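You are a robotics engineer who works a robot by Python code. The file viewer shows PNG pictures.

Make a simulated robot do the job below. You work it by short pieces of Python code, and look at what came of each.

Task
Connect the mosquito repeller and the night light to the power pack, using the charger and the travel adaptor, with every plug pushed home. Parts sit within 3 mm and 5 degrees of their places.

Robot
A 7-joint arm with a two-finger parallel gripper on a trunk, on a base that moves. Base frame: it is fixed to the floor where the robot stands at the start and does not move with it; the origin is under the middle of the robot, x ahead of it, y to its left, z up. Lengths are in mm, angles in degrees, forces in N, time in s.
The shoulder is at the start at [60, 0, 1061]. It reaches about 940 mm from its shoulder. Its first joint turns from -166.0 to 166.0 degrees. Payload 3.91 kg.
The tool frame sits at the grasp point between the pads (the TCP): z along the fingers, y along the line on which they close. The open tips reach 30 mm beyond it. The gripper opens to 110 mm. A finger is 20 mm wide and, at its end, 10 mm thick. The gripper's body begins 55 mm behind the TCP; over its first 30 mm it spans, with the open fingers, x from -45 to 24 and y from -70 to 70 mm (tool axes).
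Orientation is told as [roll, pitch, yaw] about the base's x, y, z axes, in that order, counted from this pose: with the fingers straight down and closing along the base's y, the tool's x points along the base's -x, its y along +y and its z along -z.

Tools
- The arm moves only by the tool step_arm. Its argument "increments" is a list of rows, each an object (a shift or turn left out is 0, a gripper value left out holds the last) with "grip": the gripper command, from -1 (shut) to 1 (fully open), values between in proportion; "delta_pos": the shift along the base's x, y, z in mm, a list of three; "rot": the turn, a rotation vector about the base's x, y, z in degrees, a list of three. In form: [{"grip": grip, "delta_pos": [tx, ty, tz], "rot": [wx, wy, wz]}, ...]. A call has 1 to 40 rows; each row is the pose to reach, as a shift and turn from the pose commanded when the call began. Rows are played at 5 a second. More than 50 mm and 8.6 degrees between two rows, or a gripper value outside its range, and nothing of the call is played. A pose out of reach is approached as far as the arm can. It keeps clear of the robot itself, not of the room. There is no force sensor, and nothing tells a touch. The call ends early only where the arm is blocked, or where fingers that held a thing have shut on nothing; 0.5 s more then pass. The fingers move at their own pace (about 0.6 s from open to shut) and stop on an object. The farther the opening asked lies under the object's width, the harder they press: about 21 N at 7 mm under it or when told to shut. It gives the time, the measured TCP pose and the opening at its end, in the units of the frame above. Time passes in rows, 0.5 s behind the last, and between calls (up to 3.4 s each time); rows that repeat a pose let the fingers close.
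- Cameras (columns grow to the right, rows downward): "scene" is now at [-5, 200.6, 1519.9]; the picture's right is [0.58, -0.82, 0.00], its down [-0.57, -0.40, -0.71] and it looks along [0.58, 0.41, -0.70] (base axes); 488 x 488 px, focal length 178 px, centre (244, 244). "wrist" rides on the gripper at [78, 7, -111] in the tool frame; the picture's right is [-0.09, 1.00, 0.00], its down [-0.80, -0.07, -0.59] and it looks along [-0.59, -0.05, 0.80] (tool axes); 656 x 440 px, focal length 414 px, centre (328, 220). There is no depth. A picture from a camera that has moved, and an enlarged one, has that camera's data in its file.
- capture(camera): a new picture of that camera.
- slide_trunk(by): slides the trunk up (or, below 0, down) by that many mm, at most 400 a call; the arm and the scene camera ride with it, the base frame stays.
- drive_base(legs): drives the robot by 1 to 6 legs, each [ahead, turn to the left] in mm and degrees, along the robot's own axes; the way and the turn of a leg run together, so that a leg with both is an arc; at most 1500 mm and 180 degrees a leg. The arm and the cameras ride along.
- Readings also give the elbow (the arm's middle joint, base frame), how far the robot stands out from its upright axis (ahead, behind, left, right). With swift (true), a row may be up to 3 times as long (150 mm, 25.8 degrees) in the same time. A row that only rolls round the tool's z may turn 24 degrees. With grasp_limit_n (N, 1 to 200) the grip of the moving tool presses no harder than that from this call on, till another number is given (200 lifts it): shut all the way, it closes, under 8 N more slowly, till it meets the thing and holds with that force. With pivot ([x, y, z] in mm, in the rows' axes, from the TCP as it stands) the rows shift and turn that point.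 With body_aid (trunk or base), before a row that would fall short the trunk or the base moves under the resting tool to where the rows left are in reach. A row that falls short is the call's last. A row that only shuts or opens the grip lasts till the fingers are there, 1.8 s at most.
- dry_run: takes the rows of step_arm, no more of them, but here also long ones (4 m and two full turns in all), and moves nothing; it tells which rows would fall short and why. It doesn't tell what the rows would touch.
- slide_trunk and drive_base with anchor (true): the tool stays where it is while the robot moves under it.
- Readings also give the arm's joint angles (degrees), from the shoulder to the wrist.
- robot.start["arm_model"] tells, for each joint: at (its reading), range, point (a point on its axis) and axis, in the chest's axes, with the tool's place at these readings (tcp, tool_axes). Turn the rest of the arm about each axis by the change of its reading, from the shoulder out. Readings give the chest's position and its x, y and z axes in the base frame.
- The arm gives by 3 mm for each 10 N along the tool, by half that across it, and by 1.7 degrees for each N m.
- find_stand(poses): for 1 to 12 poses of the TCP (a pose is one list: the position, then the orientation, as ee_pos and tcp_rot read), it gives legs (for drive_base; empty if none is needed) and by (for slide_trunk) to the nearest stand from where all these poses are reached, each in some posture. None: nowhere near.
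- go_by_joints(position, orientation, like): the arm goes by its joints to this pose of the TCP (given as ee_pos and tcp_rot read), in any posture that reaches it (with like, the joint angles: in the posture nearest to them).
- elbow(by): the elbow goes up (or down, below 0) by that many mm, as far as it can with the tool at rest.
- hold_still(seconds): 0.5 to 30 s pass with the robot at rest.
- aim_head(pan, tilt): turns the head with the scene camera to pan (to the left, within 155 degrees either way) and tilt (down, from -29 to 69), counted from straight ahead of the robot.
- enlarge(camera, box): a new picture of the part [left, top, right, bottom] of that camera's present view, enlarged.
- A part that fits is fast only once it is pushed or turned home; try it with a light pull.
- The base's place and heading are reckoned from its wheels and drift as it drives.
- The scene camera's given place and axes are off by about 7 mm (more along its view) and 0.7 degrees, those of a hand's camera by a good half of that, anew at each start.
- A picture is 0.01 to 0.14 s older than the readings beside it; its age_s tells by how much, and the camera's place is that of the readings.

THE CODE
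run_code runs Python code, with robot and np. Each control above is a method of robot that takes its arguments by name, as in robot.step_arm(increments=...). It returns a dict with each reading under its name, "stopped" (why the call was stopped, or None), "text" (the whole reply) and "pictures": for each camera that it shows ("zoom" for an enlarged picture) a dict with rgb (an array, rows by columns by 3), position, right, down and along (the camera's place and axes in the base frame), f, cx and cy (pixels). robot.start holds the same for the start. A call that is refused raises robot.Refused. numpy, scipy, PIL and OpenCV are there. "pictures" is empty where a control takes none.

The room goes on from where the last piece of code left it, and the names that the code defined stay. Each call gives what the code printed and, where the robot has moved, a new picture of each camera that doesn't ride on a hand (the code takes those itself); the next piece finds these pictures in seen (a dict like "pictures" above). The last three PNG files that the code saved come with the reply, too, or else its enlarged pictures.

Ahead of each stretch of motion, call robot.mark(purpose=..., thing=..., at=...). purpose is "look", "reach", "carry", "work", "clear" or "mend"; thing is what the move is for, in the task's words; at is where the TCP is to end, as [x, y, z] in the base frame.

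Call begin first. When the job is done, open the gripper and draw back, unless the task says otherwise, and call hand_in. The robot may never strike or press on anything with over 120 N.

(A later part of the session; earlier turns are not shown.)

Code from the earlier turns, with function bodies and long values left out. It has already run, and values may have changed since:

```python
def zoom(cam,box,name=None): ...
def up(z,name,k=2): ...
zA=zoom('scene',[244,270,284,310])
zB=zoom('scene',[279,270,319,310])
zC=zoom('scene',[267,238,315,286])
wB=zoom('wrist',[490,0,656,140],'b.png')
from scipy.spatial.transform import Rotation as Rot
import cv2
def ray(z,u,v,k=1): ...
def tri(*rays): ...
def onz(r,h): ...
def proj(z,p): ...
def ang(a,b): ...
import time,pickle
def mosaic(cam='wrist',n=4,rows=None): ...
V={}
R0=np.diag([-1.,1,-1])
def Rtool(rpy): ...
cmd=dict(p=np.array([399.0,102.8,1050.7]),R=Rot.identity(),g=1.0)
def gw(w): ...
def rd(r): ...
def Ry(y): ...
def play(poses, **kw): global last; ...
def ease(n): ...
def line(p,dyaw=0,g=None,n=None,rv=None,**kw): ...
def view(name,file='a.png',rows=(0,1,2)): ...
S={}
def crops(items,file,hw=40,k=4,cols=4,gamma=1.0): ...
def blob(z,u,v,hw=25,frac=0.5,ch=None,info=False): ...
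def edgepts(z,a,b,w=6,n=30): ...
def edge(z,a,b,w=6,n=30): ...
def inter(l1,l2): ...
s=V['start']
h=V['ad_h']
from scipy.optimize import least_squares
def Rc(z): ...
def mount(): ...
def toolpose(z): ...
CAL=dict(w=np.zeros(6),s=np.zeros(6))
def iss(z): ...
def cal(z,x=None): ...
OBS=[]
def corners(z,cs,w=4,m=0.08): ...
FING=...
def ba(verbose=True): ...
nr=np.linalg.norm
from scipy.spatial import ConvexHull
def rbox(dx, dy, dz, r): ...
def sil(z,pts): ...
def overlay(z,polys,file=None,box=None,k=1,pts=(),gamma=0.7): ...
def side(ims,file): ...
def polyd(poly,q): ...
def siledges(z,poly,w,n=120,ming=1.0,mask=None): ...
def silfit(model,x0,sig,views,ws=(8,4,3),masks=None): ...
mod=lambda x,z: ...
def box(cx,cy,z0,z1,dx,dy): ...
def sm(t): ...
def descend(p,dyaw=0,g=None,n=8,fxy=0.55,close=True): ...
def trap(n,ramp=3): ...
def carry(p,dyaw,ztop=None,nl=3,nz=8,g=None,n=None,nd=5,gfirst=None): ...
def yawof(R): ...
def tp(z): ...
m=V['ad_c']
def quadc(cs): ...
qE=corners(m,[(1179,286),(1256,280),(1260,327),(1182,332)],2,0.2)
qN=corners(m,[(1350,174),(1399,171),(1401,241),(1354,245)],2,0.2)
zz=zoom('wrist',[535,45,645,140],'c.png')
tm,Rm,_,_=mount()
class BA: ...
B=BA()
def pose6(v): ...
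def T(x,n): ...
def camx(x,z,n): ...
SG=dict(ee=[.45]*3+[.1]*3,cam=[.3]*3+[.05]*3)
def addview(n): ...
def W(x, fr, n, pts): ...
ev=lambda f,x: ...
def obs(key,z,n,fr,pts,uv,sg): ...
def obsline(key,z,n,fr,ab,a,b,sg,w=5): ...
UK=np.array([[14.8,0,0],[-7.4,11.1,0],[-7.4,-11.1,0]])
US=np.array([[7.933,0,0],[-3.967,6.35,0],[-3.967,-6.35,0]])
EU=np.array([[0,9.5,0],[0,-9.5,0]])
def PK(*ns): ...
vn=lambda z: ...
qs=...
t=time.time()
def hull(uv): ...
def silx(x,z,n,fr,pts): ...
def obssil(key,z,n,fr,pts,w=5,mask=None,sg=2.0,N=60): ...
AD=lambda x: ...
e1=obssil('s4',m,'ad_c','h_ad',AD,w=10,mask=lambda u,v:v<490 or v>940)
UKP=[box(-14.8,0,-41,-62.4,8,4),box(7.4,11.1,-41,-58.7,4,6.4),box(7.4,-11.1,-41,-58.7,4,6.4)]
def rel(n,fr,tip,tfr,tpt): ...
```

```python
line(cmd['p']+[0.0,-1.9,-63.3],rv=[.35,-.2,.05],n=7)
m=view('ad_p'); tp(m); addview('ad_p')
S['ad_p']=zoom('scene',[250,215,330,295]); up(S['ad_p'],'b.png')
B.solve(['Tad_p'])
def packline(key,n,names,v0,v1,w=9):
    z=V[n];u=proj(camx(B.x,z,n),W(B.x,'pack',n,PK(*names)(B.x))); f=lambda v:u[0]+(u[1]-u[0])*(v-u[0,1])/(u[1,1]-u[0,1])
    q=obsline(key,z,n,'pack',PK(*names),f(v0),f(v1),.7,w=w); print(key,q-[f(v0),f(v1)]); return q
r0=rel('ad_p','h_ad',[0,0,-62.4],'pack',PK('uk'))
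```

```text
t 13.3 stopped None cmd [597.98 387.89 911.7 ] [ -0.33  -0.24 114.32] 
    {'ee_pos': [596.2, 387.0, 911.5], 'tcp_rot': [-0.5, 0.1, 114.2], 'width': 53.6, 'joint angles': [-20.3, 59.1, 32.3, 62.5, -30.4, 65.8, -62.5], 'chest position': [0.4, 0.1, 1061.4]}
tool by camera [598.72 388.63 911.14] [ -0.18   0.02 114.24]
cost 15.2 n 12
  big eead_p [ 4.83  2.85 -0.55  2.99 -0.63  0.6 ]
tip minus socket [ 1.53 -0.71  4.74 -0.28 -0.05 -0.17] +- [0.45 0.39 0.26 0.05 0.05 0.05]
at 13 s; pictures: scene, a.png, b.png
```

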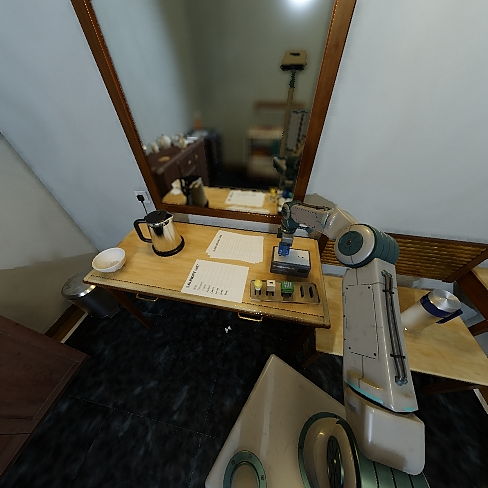

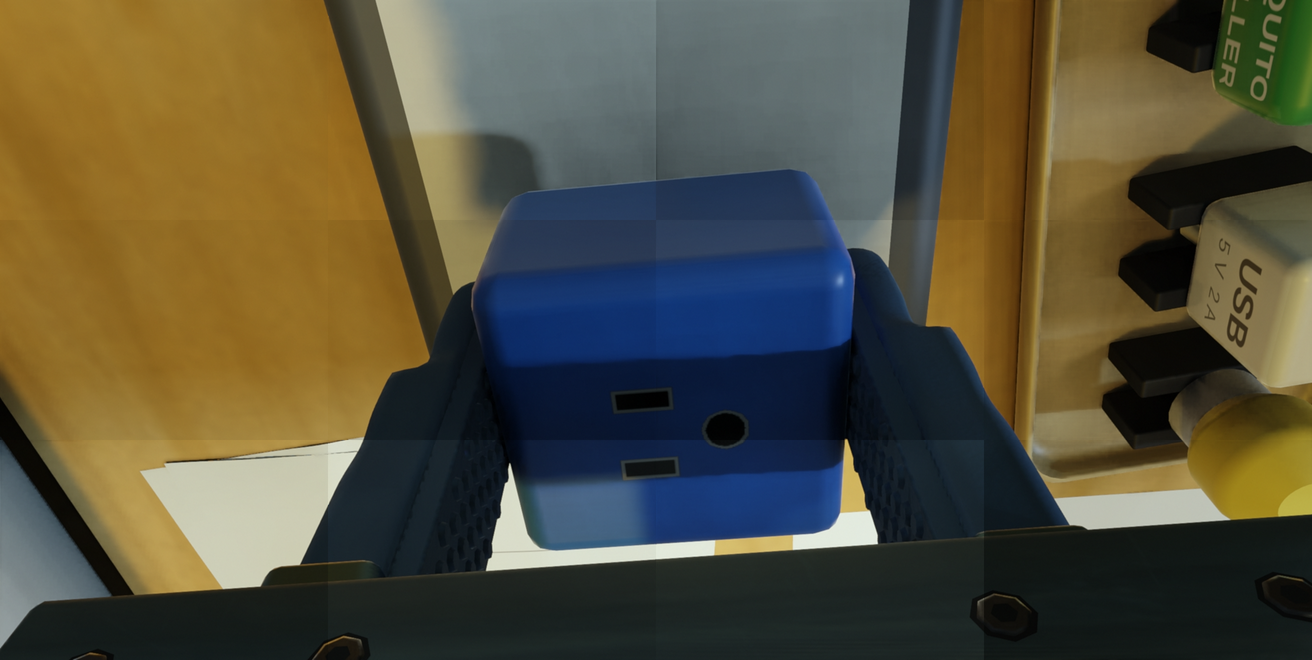

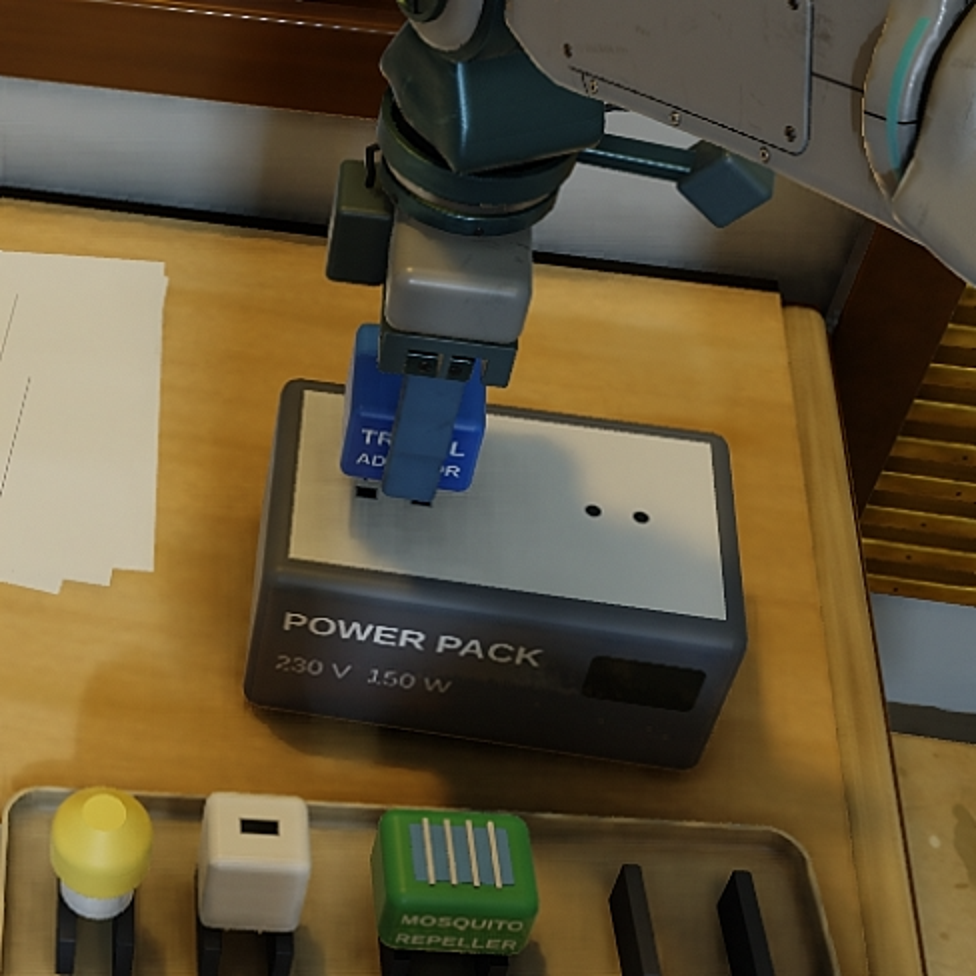

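```python
SG['ee']=[.9]*3+[.15]*3; SG['cam']=[.5]*3+[.08]*3
packline('pB','ad_p',('BL','BR'),20,560,w=14);packline('pF','ad_p',('FL','FR'),20,500,w=14)
def point(name,items,sg=1.0):
    rs=[ray(camx(B.x,z,n),*uv) for z,n,uv in items]; p,e=tri(*rs); print(name,p,e)
    B.add(name,p,100)
    for i,(z,n,uv) in enumerate(items): morept(name,z,n,uv,sg)
def morept(name,z,n,uv,sg=1.0):
    uv=np.array(uv,float); B.f[f'{name}_{n}_{iss(z)}']=lambda x:(proj(camx(x,z,n),x[name])-uv)/sg
mc=V['ad_c']
def corner(z,c,a,b,w=4):
    c,a,b=[np.array(q,float) for q in(c,a,b)]
    return inter(edge(z,c+(a-c)*.15,a,w),edge(z,c+(b-c)*.15,b,w))
a1=corner(mc,(406,764),(446,758),(470,870));a2=corner(m,(280,941),(326,934),(340,1030));a3=corner(S['ad_p'],(84,138),(83.8,150),(80,230),2)
print(a1,a2)
crops([(mc,*a1),(m,*a2),(mc,2230,400),(m,2430,610)],'a.png',hw=100,k=2)
point('paper',[(mc,'ad_c',a1),(m,'ad_p',a2)])
for n in ('ad_c','ad_p'):
    z=S[n];B.add('sn'+n,np.zeros(6),[.2,.2,.2,.01,.01,.01])
    for k in ('e1','e2','L'):
        uv=proj(camx(B.x,z,n),W(B.x,'pack',n,PK(k)(B.x)))[0]; b=blob(z,*uv,9); print(n,k,b-uv); obs(f'S{n}{k}',z,n,'pack',PK(k),b,.25)
e2=obssil('s6',S['ad_p'],'ad_p','h_ad',AD,w=3,mask=lambda u,v:(u<186 and v>180) or (u>224 and v>197),sg=1,N=90)
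B.solve();B.show('M','pack','h_ad','Tad_p','paper')
for n in V: print(n,B.f['ee'+n](B.x)*SG['ee'],B.f['cam'+n](B.x)*SG['cam'])
r0=rel('ad_p','h_ad',[0,0,-62.4],'pack',PK('uk'))
z=zoom('scene',[270,238,298,266])
overlay(z,[silx(B.x,z,'ad_p','h_ad',p) for p in [AD]+UKP],'b.png',k=2.5)
```

```text
pB [[-13.46   3.48]
 [-13.8    3.57]]
pF [[-14.37  -1.2 ]
 [-13.38  -1.12]]
[404.74 764.73] [279.64 942.39]
paper [747.56 579.02 764.62] [0.62, 0.62]
ad_c e1 [-0.08 -0.  ]
ad_c e2 [-0.07 -0.03]
ad_c L [ 0.02 -0.03]
ad_p e1 [-0.05 -0.01]
ad_p e2 [ 0.06 -0.02]
ad_p L [-0.02 -0.11]
cost 69.1 n 445
  big camad_p [-2.   -1.14  0.17 -0.63 -0.3   0.45]
M [  72.98    3.33 -105.9    -0.37    0.29    0.28] +- [0.47 0.42 0.97 0.12 0.14 0.08]
pack [615.55 348.87 849.49  -0.     0.    24.32] +- [0.4  0.36 1.13 0.05 0.05 0.12]
h_ad [ 0.97 -0.16  5.56  0.31 -0.2  89.9 ] +- [0.39 0.15 0.97 0.16 0.19 0.16]
Tad_p [597.5  387.78 911.23  -0.24   0.09 114.29] +- [0.44 0.43 0.47 0.1  0.09 0.08]
paper [750.9  585.56 757.59] +- [1.76 3.21 3.72]
start [-0.02  0.08 -0.48  0.08  0.06  0.08] [ 0.09  0.28 -0.24  0.03  0.01 -0.03]
ad_h [-0.36 -0.13  0.03 -0.15 -0.    0.14] [-0.38 -0.   -0.21 -0.05 -0.02  0.02]
ad_g [ 0.88  0.36  0.84 -0.04 -0.02 -0.11] [-0.1  -0.36 -0.11 -0.    0.    0.02]
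ad_c [ 0.53  0.17 -0.02 -0.11 -0.04 -0.1 ] [ 0.54  0.23  0.53  0.01 -0.01 -0.05]
ad_p [ 1.3   0.78 -0.27  0.26 -0.01  0.09] [-1.   -0.57  0.08 -0.05 -0.02  0.04]
tip minus socket [ 0.37 -1.62  4.9  -0.35 -0.19 -0.13] +- [0.18 0.21 0.35 0.18 0.2  0.14]
at 13 s; pictures: a.png, b.png
```

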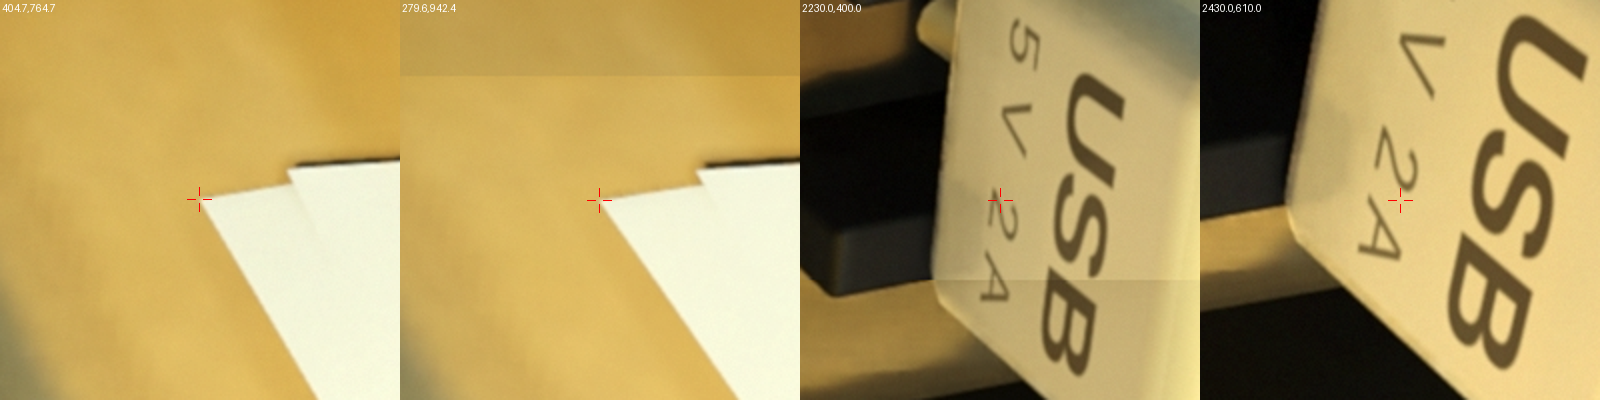

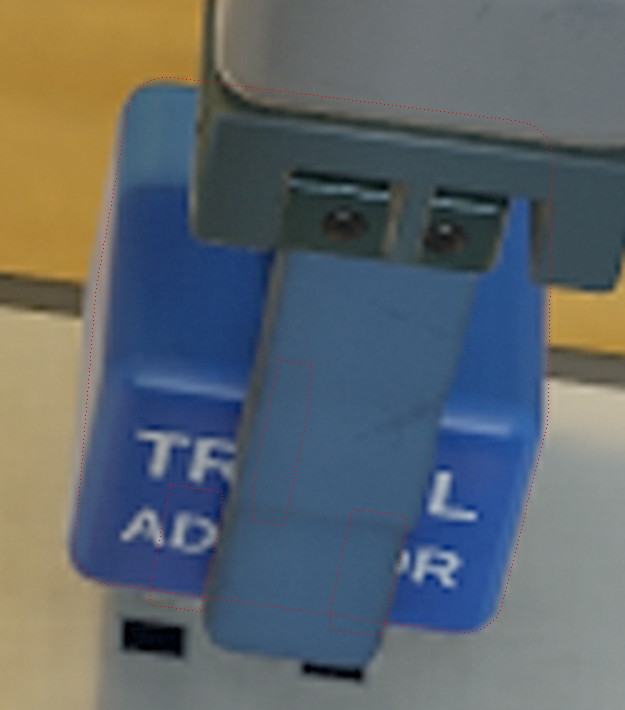

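```python
packline('pB','ad_p',('BL','BR'),20,560,w=6);packline('pF','ad_p',('FL','FR'),20,500,w=6)
def avgzoom(cam,box,k=6):
    zs=[zoom(cam,box) for _ in range(k)]; z=dict(zs[0]); z['rgb']=np.mean([q['rgb'] for q in zs],0).round().astype(np.uint8); return z
point('chV',[(mc,'ad_c',(2243,378.5)),(m,'ad_p',(2447,558.5))],1.2)
e2=obssil('s5',S['ad_c'],'ad_c','h_ad',AD,w=3,mask=lambda u,v:(u<192 and (v>236 or v<176)) or (u>234 and v>195),sg=.7,N=90)
e2=obssil('s6',S['ad_p'],'ad_p','h_ad',AD,w=3,mask=lambda u,v:(u<186 and (v>232 or v<176)) or (u>224 and v>197),sg=.7,N=90)
B.solve();B.show('M','pack','h_ad','Tad_p','paper')
r0=rel('ad_p','h_ad',[0,0,-62.4],'pack',PK('uk'))
z=avgzoom('scene',[270,238,298,266])
pl=[silx(B.x,z,'ad_p','h_ad',p) for p in [AD]+UKP]+[silx(B.x,z,'ad_p','pack',box(-7.4,56.1,0,0.01,5,7.4))]
side([overlay(z,pl,k=3,box=[110,40,370,360]),overlay(z,[pl[0]*0],k=3,box=[110,40,370,360],gamma=1)],'b.png')
```

```text
pB [[-2.36  0.62]
 [-0.94  0.25]]
pF [[-1.21 -0.1 ]
 [ 0.27  0.02]]
chV [441.97 364.54 807.15] [0.35, 0.35]
cost 42.8 n 432
  big camad_p [-2.4  -1.08 -0.31 -0.15 -0.05 -0.14]
M [  72.82    3.34 -105.87   -0.33    0.28    0.3 ] +- [0.46 0.42 0.96 0.11 0.14 0.08]
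pack [615.53 348.66 849.69   0.01  -0.    24.39] +- [0.4  0.35 1.13 0.05 0.05 0.12]
h_ad [ 1.07 -0.17  5.43  0.16 -0.31 90.05] +- [0.39 0.14 0.97 0.16 0.18 0.15]
Tad_p [597.25 387.93 911.06  -0.22   0.04 114.23] +- [0.43 0.42 0.47 0.1  0.09 0.08]
paper [750.08 583.99 758.79] +- [1.67 2.99 3.48]
tip minus socket [-0.08 -0.94  4.4  -0.23 -0.   -0.12] +- [0.17 0.19 0.32 0.17 0.2  0.13]
at 13 s; pictures: b.png
```

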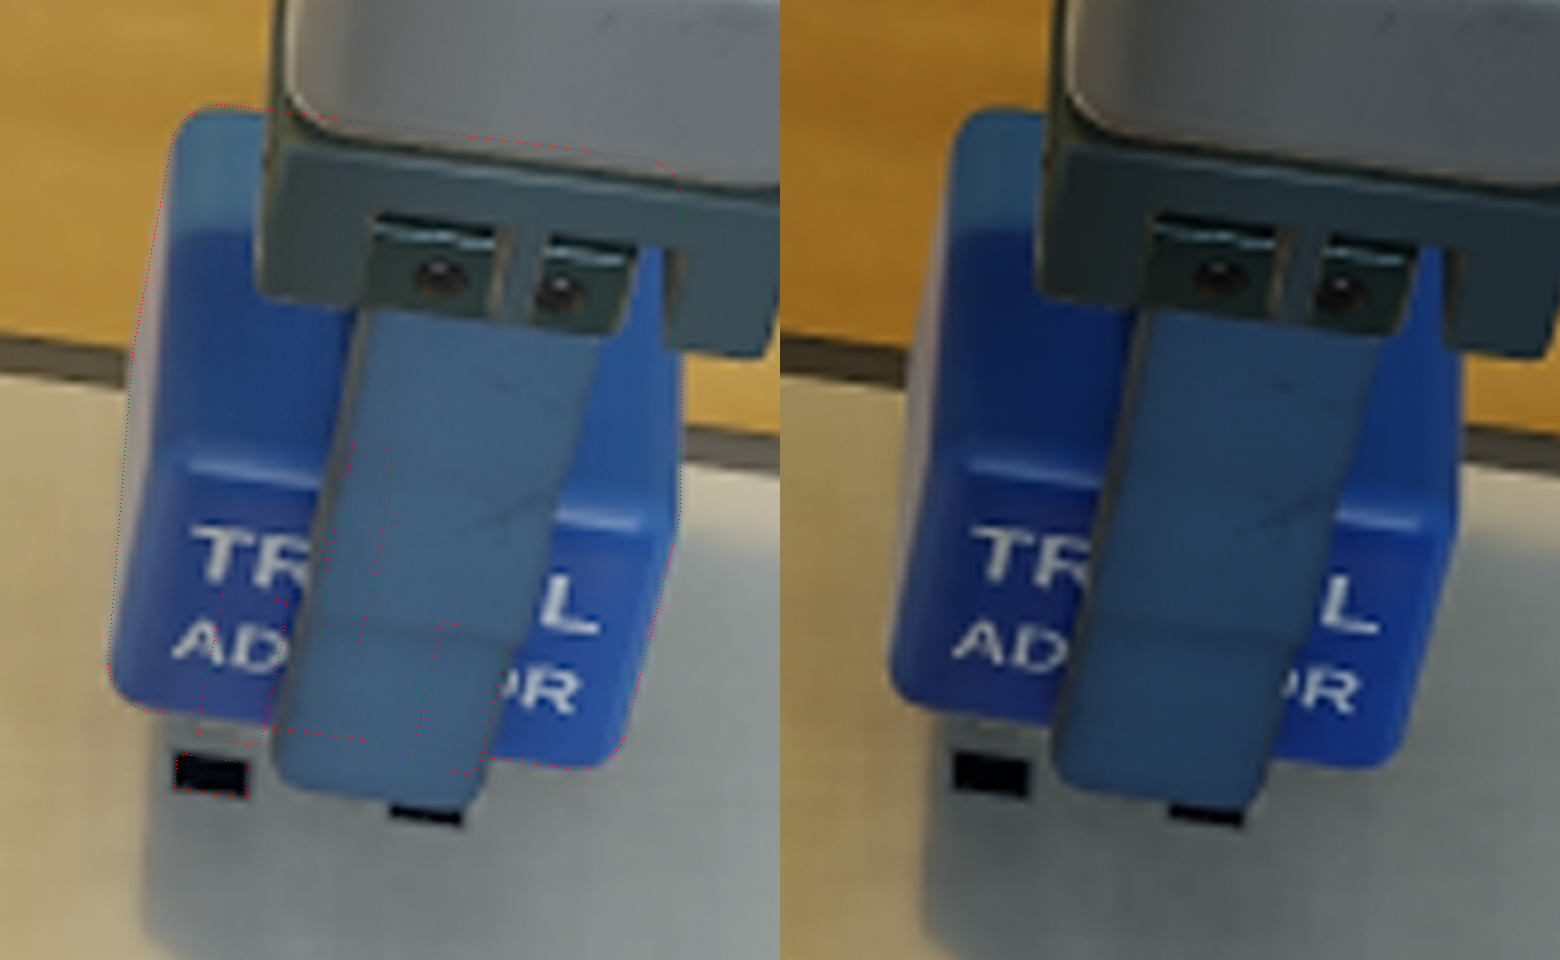

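```python
SG['ee']=[.75]*3+[.13]*3; SG['cam']=[.7]*3+[.06]*3
def track(name,n0,uv0,n,hw=22,sr=30,sg=1.0):
    z0,z=V[n0],V[n]; u=proj(camx(B.x,z,n),B.x[name]); 
    g=lambda z,c,r:cv2.getRectSubPix(cv2.cvtColor(z['rgb'],cv2.COLOR_RGB2GRAY),(2*r+1,2*r+1),(float(c[0])-.5,float(c[1])-.5),patchType=cv2.CV_32F)
    R=cv2.matchTemplate(g(z,u,hw+sr),g(z0,uv0,hw),cv2.TM_CCOEFF_NORMED); j,i=np.unravel_index(R[1:-1,1:-1].argmax(),(2*sr-1,2*sr-1));i+=1;j+=1
    pk=lambda a,b,c:.5*(a-c)/(a-2*b+c)
    uv=u+[i-sr+pk(*R[j,i-1:i+2]),j-sr+pk(*R[j-1:j+2,i])]; print(name,uv,uv-u,R[j,i].round(2))
    if R[j,i]>.75: morept(name,z,n,uv,sg)
    return uv
def feed(d,n=5,fxy=.4,rv=(0,0,0)):
    d=np.array(d,float);rv=np.array(rv,float)
    return play([(cmd['p']+d*[sm(t/fxy),sm(t/fxy),t**1.5],rv*sm(t/fxy),cmd['g']) for t in np.arange(1,n+1)/n])
robot.mark(purpose='work',thing='travel adaptor',at=[597.3,388.9,884.5])
feed([0.1,0.9,-7.5],rv=[0,0,.1])
def meas_ad(n):
    m=view(n); tp(m); addview(n); S[n]=zoom('scene',[250,215,330,295]); B.solve(['T'+n])
    track('paper','ad_p',a2,n);track('chV','ad_p',(2447,558.5),n); B.solve(['T'+n])
    packline(n+'B',n,('BL','BR'),20,540,w=8);packline(n+'F',n,('FL','FR'),20,480,w=8); B.solve(['T'+n]); B.show('T'+n)
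    print('held',blob(m,1452,859,60,.6,ch=0),blob(m,1284,801,70,.6,ch=0))
    return rel(n,'h_ad',[0,0,-62.4],'pack',PK('uk'))
meas_ad('ad_i1')
up(zoom('scene',[270,238,298,266]),'b.png')
```

```text
t 14.8 stopped None cmd [598.08 388.79 904.2 ] [ -0.33  -0.24 114.42] 
    {'ee_pos': [597.8, 389.2, 904.5], 'tcp_rot': [-0.3, -0.3, 114.6], 'width': 53.6, 'joint angles': [-20.3, 59.9, 32.4, 62.3, -30.4, 65.2, -63.0], 'chest position': [0.3, -0.1, 1061.4]}
tool by camera [598.98 389.07 904.78] [ -0.25  -0.29 114.63]
cost 0.5 n 12
paper [252.92 954.95] [-9.8   7.09] 1.0
chV [2478.44  583.08] [-4.08  5.05] 0.98
cost 5.7 n 16
ad_i1B [[ 1.22 -0.32]
 [ 0.78 -0.21]]
ad_i1F [[1.07 0.11]
 [1.04 0.1 ]]
cost 5.9 n 20
Tad_i1 [597.59 388.63 903.5   -0.19  -0.25 114.63] +- [0.1  0.15 0.09 0.04 0.05 0.03]
held [1451.09  858.72] [1284.73  801.44]
tip minus socket [ 0.11  0.01 -3.15  0.03  0.15  0.29] +- [0.07 0.12 0.09 0.05 0.04 0.03]
at 15 s; pictures: scene, a.png, b.png
```

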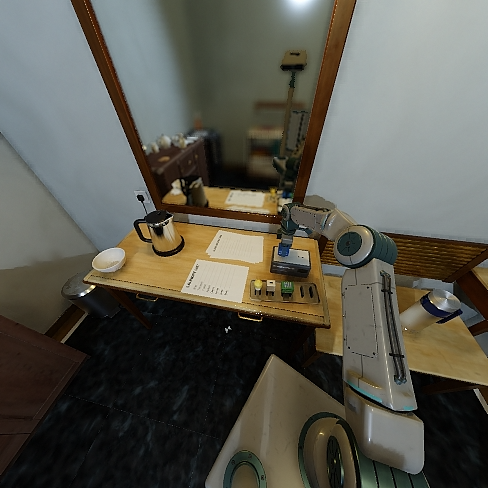

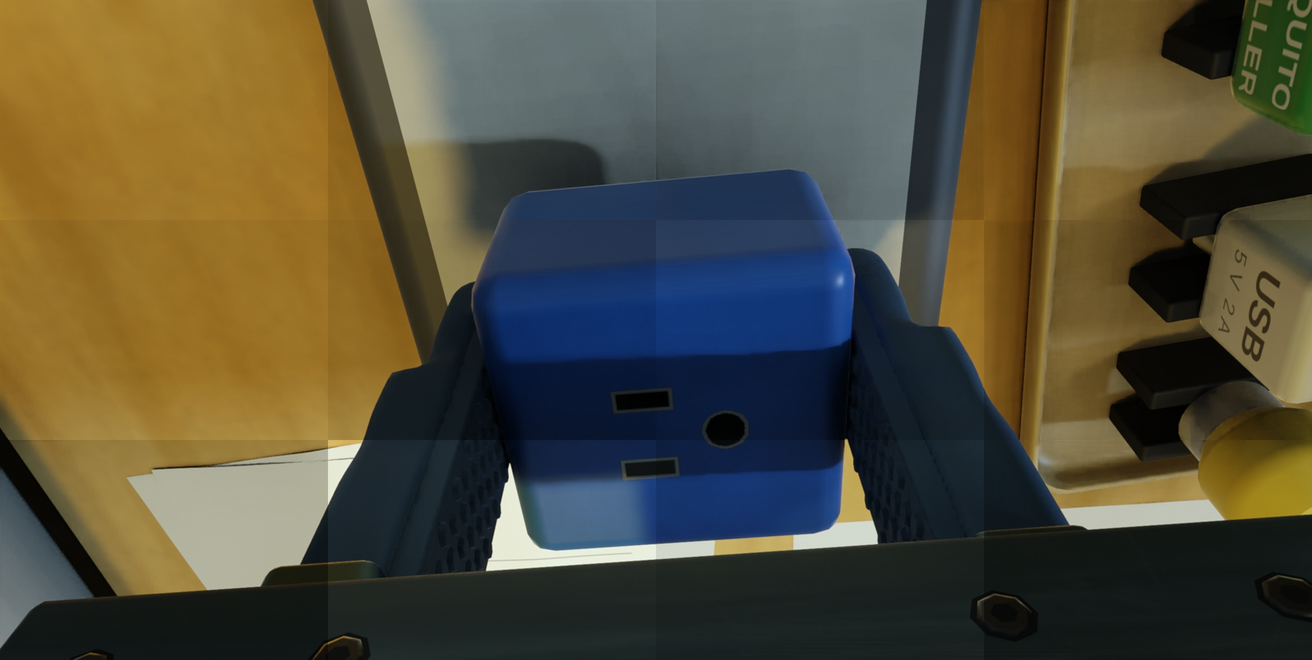

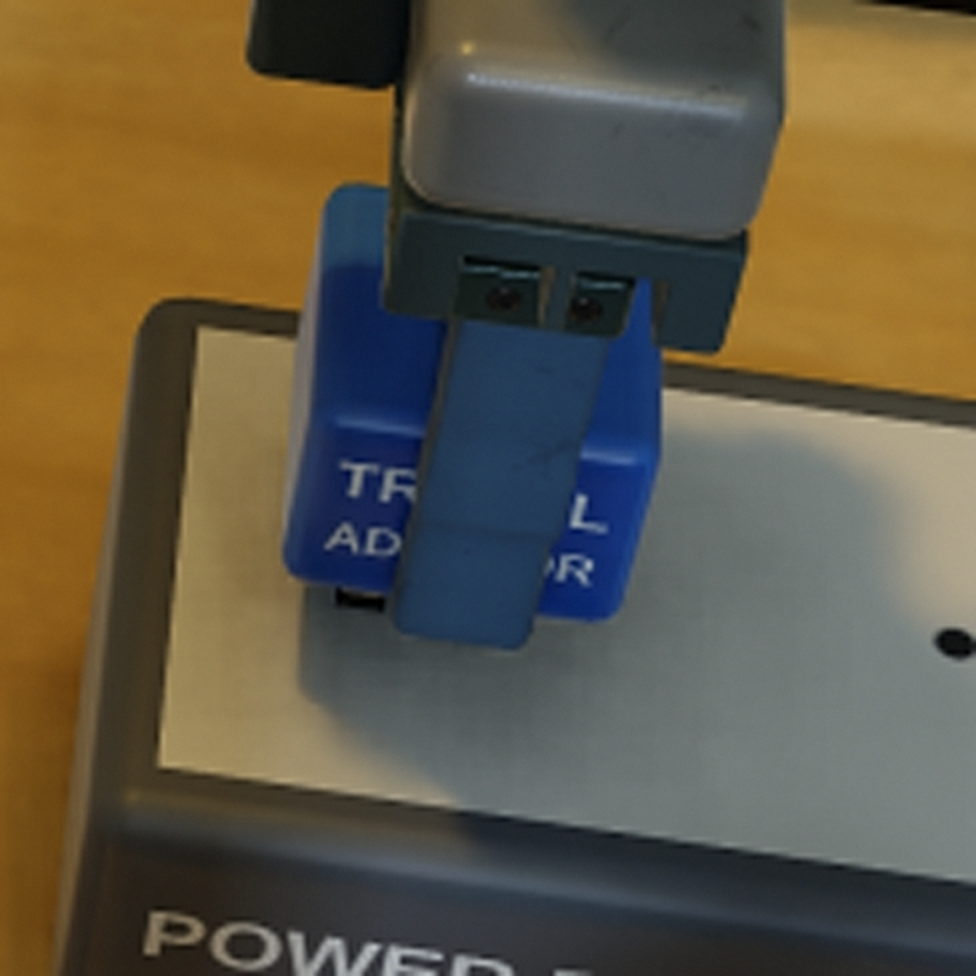

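```python
line(cmd['p']+[0,0,-24.5],dyaw=-.15,n=8)
def track2(name,n0,uv0,n,normal,hw=22,sr=30,sg=1.0):
    # warp the old view by the local plane before matching
    c0,c1=camx(B.x,V[n0],n0),camx(B.x,V[n],n); P0=B.x[name]; nn=np.array(normal,float); a=np.cross(nn,[.3,.5,.8]);a/=nr(a);b=np.cross(nn,a)
    Q=P0+np.array([a,b,-a,-b])*5; Hm=cv2.getPerspectiveTransform(np.float32(proj(c0,Q)-proj(c0,P0)+np.array(uv0)-.5),np.float32(proj(c1,Q)-proj(c1,P0)+100-.5))
    V['_t']=dict(rgb=cv2.warpPerspective(V[n0]['rgb'],Hm,(200,200))); uv=track(name,'_t',(100,100),n,hw,sr,sg); del V['_t']; return uv
def meas_ad(n):
    m=view(n); tp(m); addview(n); S[n]=zoom('scene',[250,215,330,295]); B.solve(['T'+n])
    track2('paper','ad_p',a2,n,[0,0,1]);track2('chV','ad_p',(2447,558.5),n,[.854,.52,0]); B.solve(['T'+n])
    packline(n+'B',n,('BL','BR'),20,540,w=8);packline(n+'F',n,('FL','FR'),20,480,w=8); B.solve(['T'+n]); B.show('T'+n)
    print('held',blob(m,1452,859,60,.6,ch=0),blob(m,1284,801,70,.6,ch=0))
    return rel(n,'h_ad',[0,0,-40.4],'pack',PK('uk'))
meas_ad('ad_i2')
up(zoom('scene',[268,236,316,284]),'b.png')
```

```text
t 16.7 stopped None cmd [598.08 388.79 879.7 ] [ -0.33  -0.24 114.27] 
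    {'ee_pos': [597.6, 387.6, 887.7], 'tcp_rot': [-0.5, 0.0, 114.5], 'width': 53.6, 'joint angles': [-20.7, 61.1, 31.6, 62.6, -30.9, 63.5, -62.4], 'chest position': [-0.4, -0.7, 1061.2]}
tool by camera [598.2  390.12 886.38] [ -0.42  -0.13 114.41]
cost 3.6 n 12
paper [ 212.54 1015.44] [-7.74  4.14] 0.99
chV [2559.85  645.81] [-4.92  2.79] 0.99
cost 5.9 n 16
ad_i2B [[ 2.48 -0.72]
 [ 1.61 -0.47]]
ad_i2F [[1.69 0.19]
 [1.48 0.17]]
cost 6.2 n 20
Tad_i2 [597.2  388.59 886.44  -0.38  -0.06 114.45] +- [0.08 0.13 0.07 0.03 0.05 0.03]
held [1451.18  858.46] [1284.93  801.35]
tip minus socket [-0.06 -0.09  1.78 -0.06 -0.1   0.11] +- [0.07 0.12 0.07 0.05 0.04 0.03]
at 17 s; pictures: scene, a.png, b.png
```

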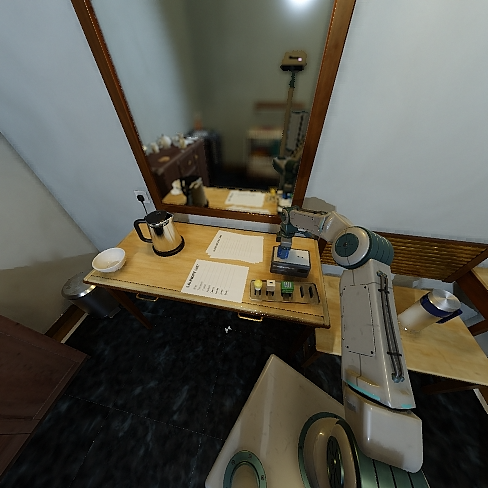

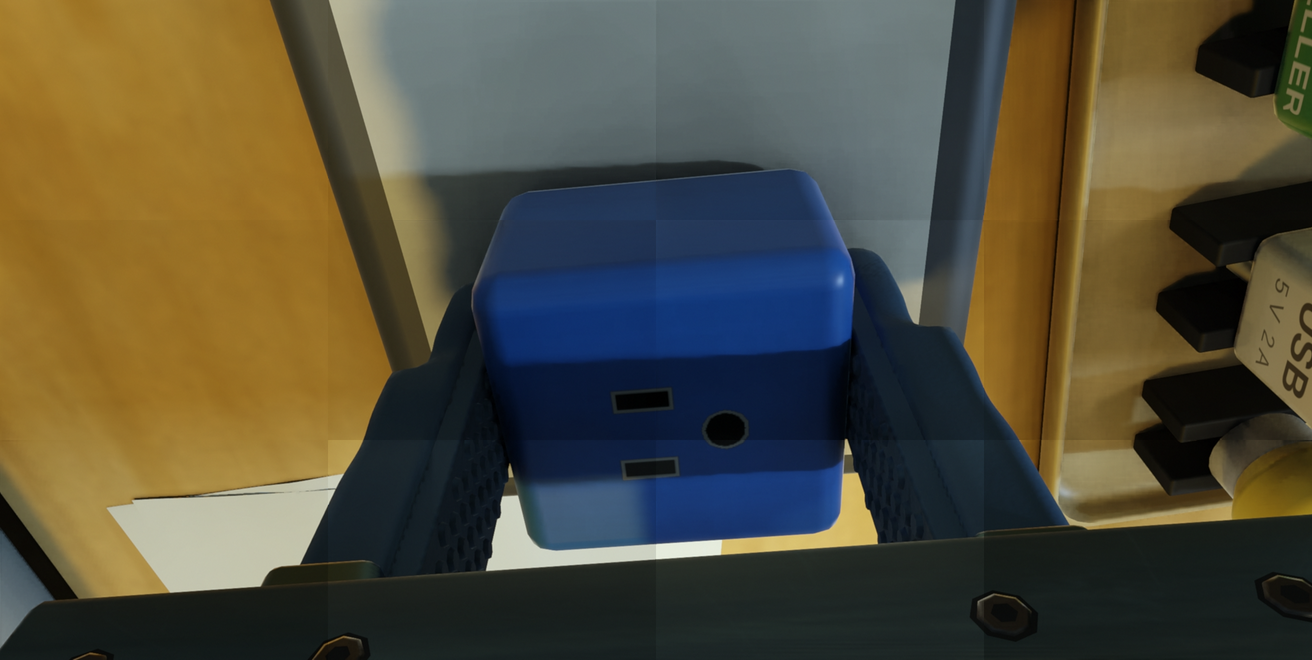

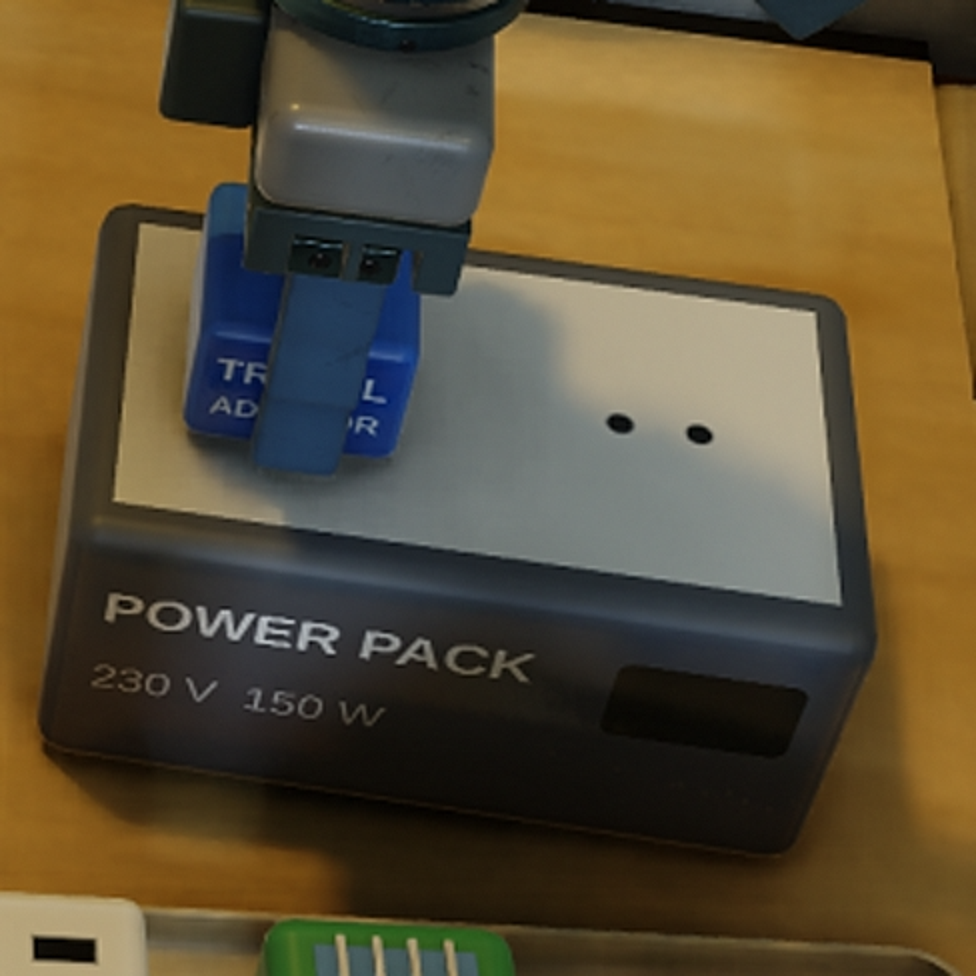

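```python
line(cmd['p']+[0,0,-5.5],n=4)
meas_ad('ad_i3')
up(zoom('scene',[268,236,316,284]),'b.png')
```

```text
t 17.8 stopped None cmd [598.08 388.79 874.2 ] [ -0.33  -0.24 114.27] 
    {'ee_pos': [597.1, 388.7, 884.5], 'tcp_rot': [-0.3, 0.0, 114.5], 'width': 53.6, 'joint angles': [-20.8, 61.6, 31.6, 62.1, -30.9, 63.8, -62.6], 'chest position': [-1.0, -1.7, 1060.9]}
tool by camera [597.54 390.01 884.6 ] [ -0.2   -0.1  114.56]
cost 1.0 n 12
paper [ 202.01 1025.4 ] [-0.75  6.02] 1.0
chV [2567.17  651.39] [-1.74  2.51] 0.99
cost 3.1 n 16
ad_i3B [[ 0.86 -0.25]
 [ 0.71 -0.21]]
ad_i3F [[1.35 0.16]
 [1.3  0.15]]
cost 3.4 n 20
Tad_i3 [597.29 388.89 884.25  -0.17  -0.04 114.49] +- [0.08 0.13 0.07 0.03 0.05 0.03]
held [1451.08  859.22] [1284.49  802.36]
tip minus socket [-0.08  0.14 -0.41 -0.17  0.07  0.15] +- [0.07 0.12 0.07 0.04 0.04 0.03]
at 18 s; pictures: scene, a.png, b.png
```

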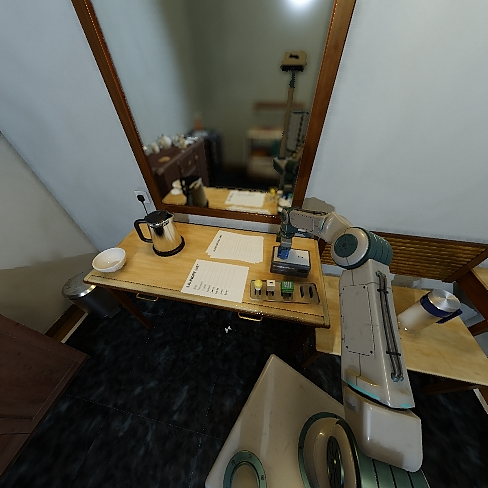

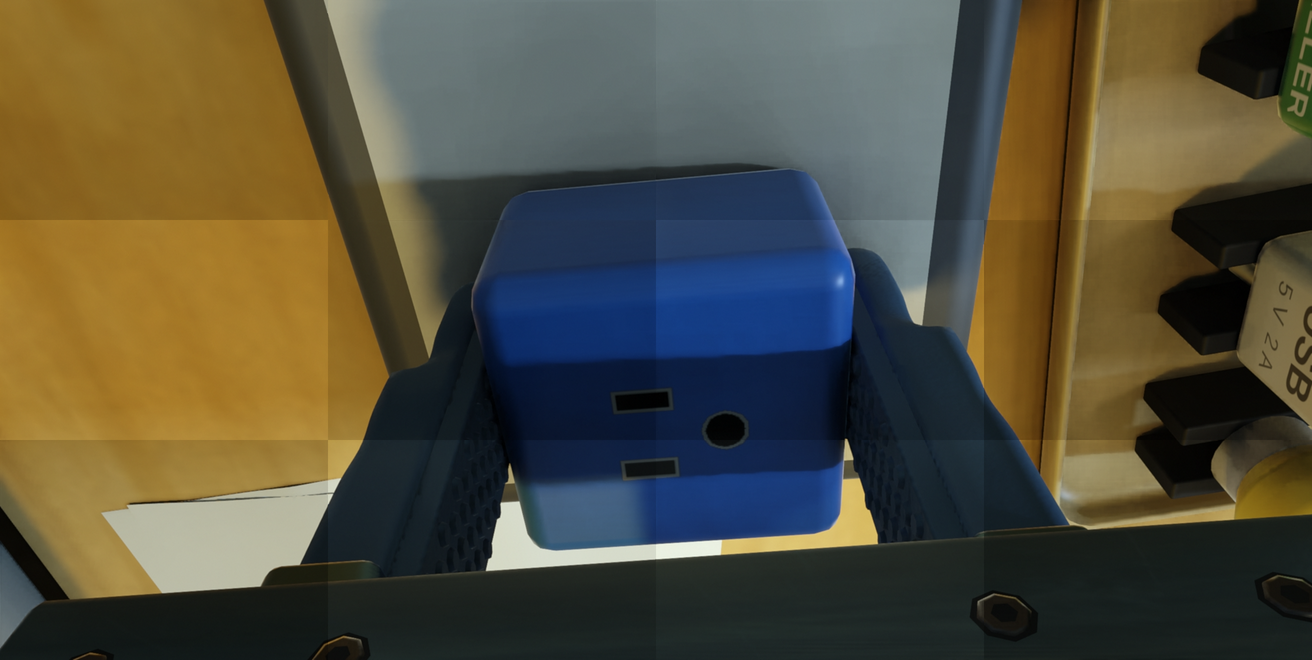

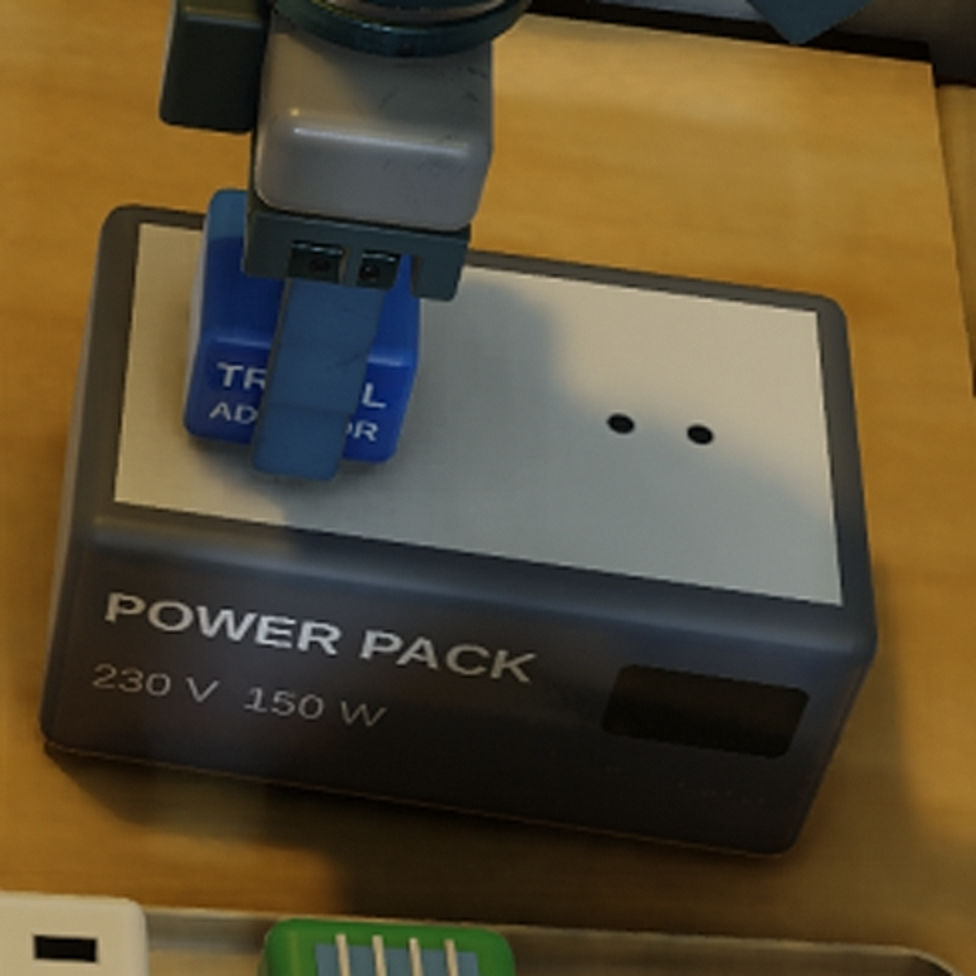

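```python
line([598.08,388.79,887.2],n=4)
meas_ad('ad_i4')
B.solve(); B.show('M','pack','h_ad')
rel('ad_i4','h_ad',[0,0,-40.4],'pack',PK('uk'))
# other parts
point('usb0',[(mc,'ad_c',blob(mc,2440,432,70)),(zA,'start',blob(zA,332.5,155.5,30))],.6)
point('nl0',[(mc,'ad_c',(2388,750)),(zA,'start',(177.5,141))],3)
for k in [k for k in B.f if k.startswith('nl0')]: del B.f[k]
nl0=B.x.pop('nl0')
rp=[tri(ray(camx(B.x,zB,'start'),*(np.array(a)/2)),ray(camx(B.x,wB,'start'),*b)) for n,a,b in [('rFL',(121,415),(440,229)),('rFR',(321,429),(301,311)),('rBL',(111,306),(467,305)),('rBR',(305,316),(332,382))]]
print(rp); rc=np.mean([p for p,e in rp],0); print(rc)
B.add('ch0',np.r_[B.x['usb0'],0,0,31.4],[5,5,5,.1,.1,5]);B.add('chd',[38,36,40,4],[5,5,5,2]);CH=lambda x:rbox(*x['chd'])-[0,0,.15]
B.add('rp0',np.r_[rc,0,0,31.4],[5,5,5,.1,.1,5]);B.add('rpd',[42,52,40,6],[5,5,5,2]);RP=lambda x:rbox(*x['rpd'])
side([overlay(z,[silx(B.x,z,n,'ch0',CH)],k=k) for z,n,k in[(mc,'ad_c',1.2),(zA,'start',2.5),(s,'start',1)]],'a.png')
side([overlay(z,[silx(B.x,z,n,'rp0',RP)],k=k) for z,n,k in[(mc,'ad_c',1),(zB,'start',2.5),(s,'start',1.2)]],'b.png')
```

```text
t 18.8 stopped None cmd [598.08 388.79 887.2 ] [ -0.33  -0.24 114.27] 
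    {'ee_pos': [597.1, 388.7, 884.5], 'tcp_rot': [-0.2, 0.0, 114.5], 'width': 53.6, 'joint angles': [-20.7, 61.2, 31.6, 62.7, -30.8, 63.5, -62.5], 'chest position': [-0.4, 0.2, 1060.1]}
tool by camera [597.48 390.09 884.61] [ -0.18  -0.1  114.57]
cost 1.0 n 12
paper [ 201.51 1025.55] [-0.02  5.99] 1.0
chV [2566.63  651.7 ] [-1.28  3.41] 0.99
cost 2.8 n 16
ad_i4B [[ 0.49 -0.14]
 [ 0.45 -0.13]]
ad_i4F [[1.22 0.14]
 [1.18 0.14]]
cost 3.1 n 20
Tad_i4 [597.33 388.87 884.23  -0.15  -0.04 114.5 ] +- [0.08 0.13 0.07 0.03 0.05 0.03]
held [1451.1   859.38] [1284.88  802.46]
tip minus socket [-0.06  0.12 -0.43 -0.18  0.1   0.16] +- [0.07 0.12 0.07 0.04 0.04 0.03]
cost 52.9 n 512
M [  72.76    3.38 -105.63   -0.36    0.26    0.31] +- [0.38 0.38 0.9  0.09 0.12 0.08]
pack [615.51 348.78 849.79   0.02  -0.    24.37] +- [0.27 0.32 0.98 0.05 0.05 0.1 ]
h_ad [ 1.18 -0.17  5.22  0.13 -0.31 90.02] +- [0.33 0.14 0.9  0.15 0.18 0.15]
tip minus socket [-0.07  0.1  -0.36 -0.13  0.02  0.16] +- [0.15 0.2  0.27 0.16 0.18 0.12]
usb0 [427.22 357.56 836.28] [0.09, 0.09]
nl0 [397.93 406.1  839.49] [0.2, 0.2]
[(array([447.17, 302.85, 825.48]), [0.17, 0.17]), (array([464.75, 271.75, 826.96]), [0.07, 0.07]), (array([467.38, 314.89, 825.89]), [0.19, 0.19]), (array([485.38, 284.28, 827.01]), [0.17, 0.17])]
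[466.17 293.44 826.34]
at 19 s; pictures: scene, a.png, b.png
```

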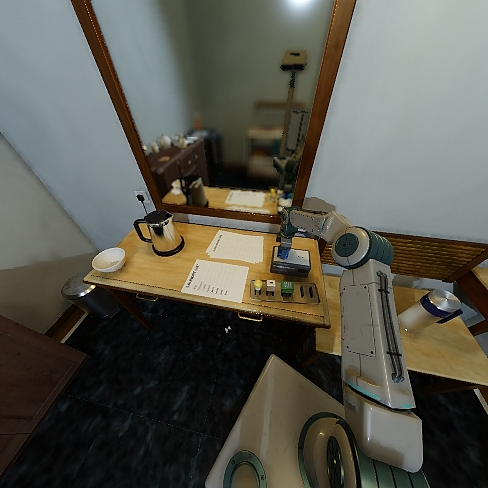

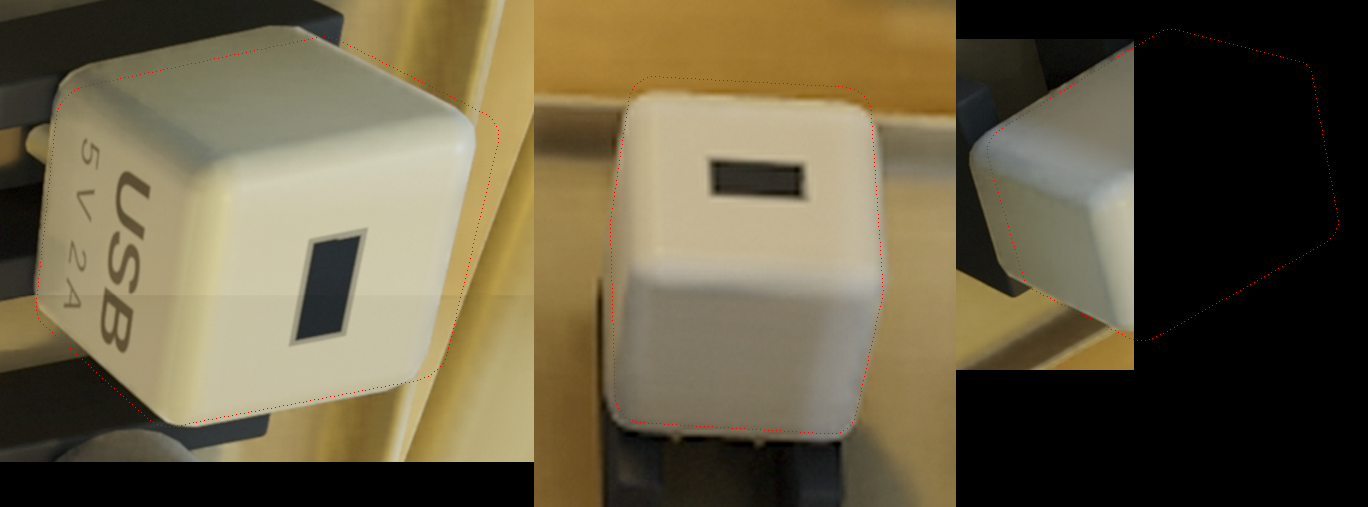

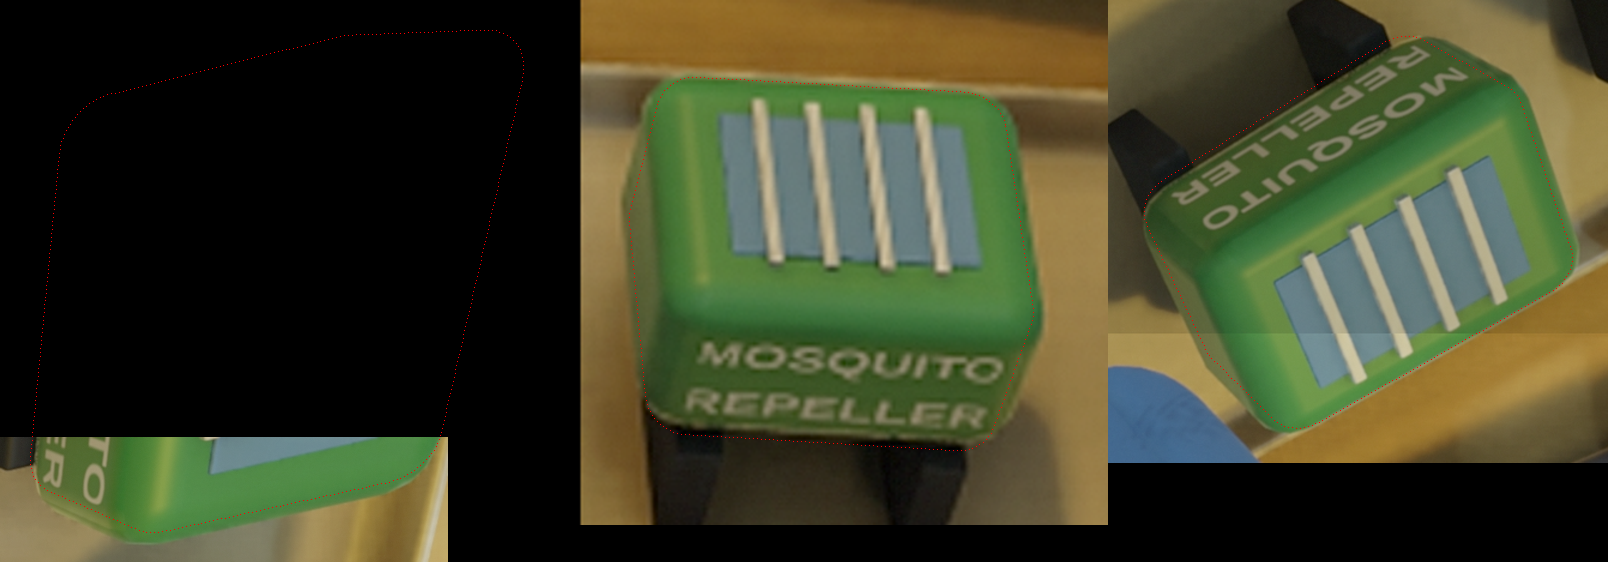

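```python
B.x['chd']=np.array([33,36,46,3.5]); B.x['rpd']=np.array([41,54,38,6.])
for z,n,uv in [(mc,'ad_c',blob(mc,2440,432,70)),(zA,'start',blob(zA,332.5,155.5,30))]: obs('usb'+n,z,n,'ch0',[0,0,0],uv,.6)
for w in (12,6,3):
    obssil('c1',mc,'ad_c','ch0',CH,w=w);obssil('c2',zA,'start','ch0',CH,w=max(3,w//2));obssil('c3',s,'start','ch0',CH,w=w);obssil('c4',V['ad_p'],'ad_p','ch0',CH,w=w)
    obssil('r1',mc,'ad_c','rp0',RP,w=w);obssil('r2',zB,'start','rp0',RP,w=max(3,w//2));obssil('r3',s,'start','rp0',RP,w=w);obssil('r4',V['ad_p'],'ad_p','rp0',RP,w=w)
    B.solve(['ch0','chd','rp0','rpd'])
B.show('ch0','chd','rp0','rpd')
def cyl(cx,cy,z0,z1,r): 
    a=np.linspace(0,2*np.pi,48,endpoint=False); return np.vstack([np.c_[cx+r*np.cos(a),cy+r*np.sin(a),np.full(48,z)] for z in(z0,z1)])
hb=-B.x['chd'][2]
USP=[cyl(7.933,0,hb,hb-19,2.4),box(-3.967,6.35,hb,hb-16,6.35,1.5),box(-3.967,-6.35,hb,hb-16,6.35,1.5)]
side([overlay(z,[silx(B.x,z,n,'ch0',p) for p in [CH]+USP],k=k) for z,n,k in[(mc,'ad_c',1.5),(zA,'start',3.5)]],'a.png')
hb=-B.x['rpd'][2]
EUP=[cyl(0,9.5,hb,hb-19,2.2),cyl(0,-9.5,hb,hb-19,2.2)]
side([overlay(z,[silx(B.x,z,n,'rp0',p) for p in [RP]+EUP],k=k,box=b) for z,n,k,b in[(V['ad_i4'],'ad_i4',1.5,[2300,0,2624,330]),(zB,'start',2.5,None),(s,'start',1.2,None)]],'b.png')
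```

```text
cost 154.3 n 311
  big r1 [-0.36  1.79  1.1   0.12  0.16  0.2   0.24  0.4   0.44  0.35  0.39 -0.32]
cost 54.6 n 316
cost 21.5 n 313
ch0 [427.19 357.65 836.23  -0.01   0.02  31.42] +- [0.07 0.04 0.12 0.09 0.09 0.26]
chd [34.33 38.37 46.32  5.43] +- [0.24 0.2  0.21 0.31]
rp0 [466.3  293.52 825.69   0.01  -0.    31.32] +- [0.08 0.07 0.21 0.1  0.1  0.25]
rpd [43.76 55.79 36.2   7.02] +- [0.49 0.24 0.41 0.48]
at 19 s; pictures: a.png, b.png
```

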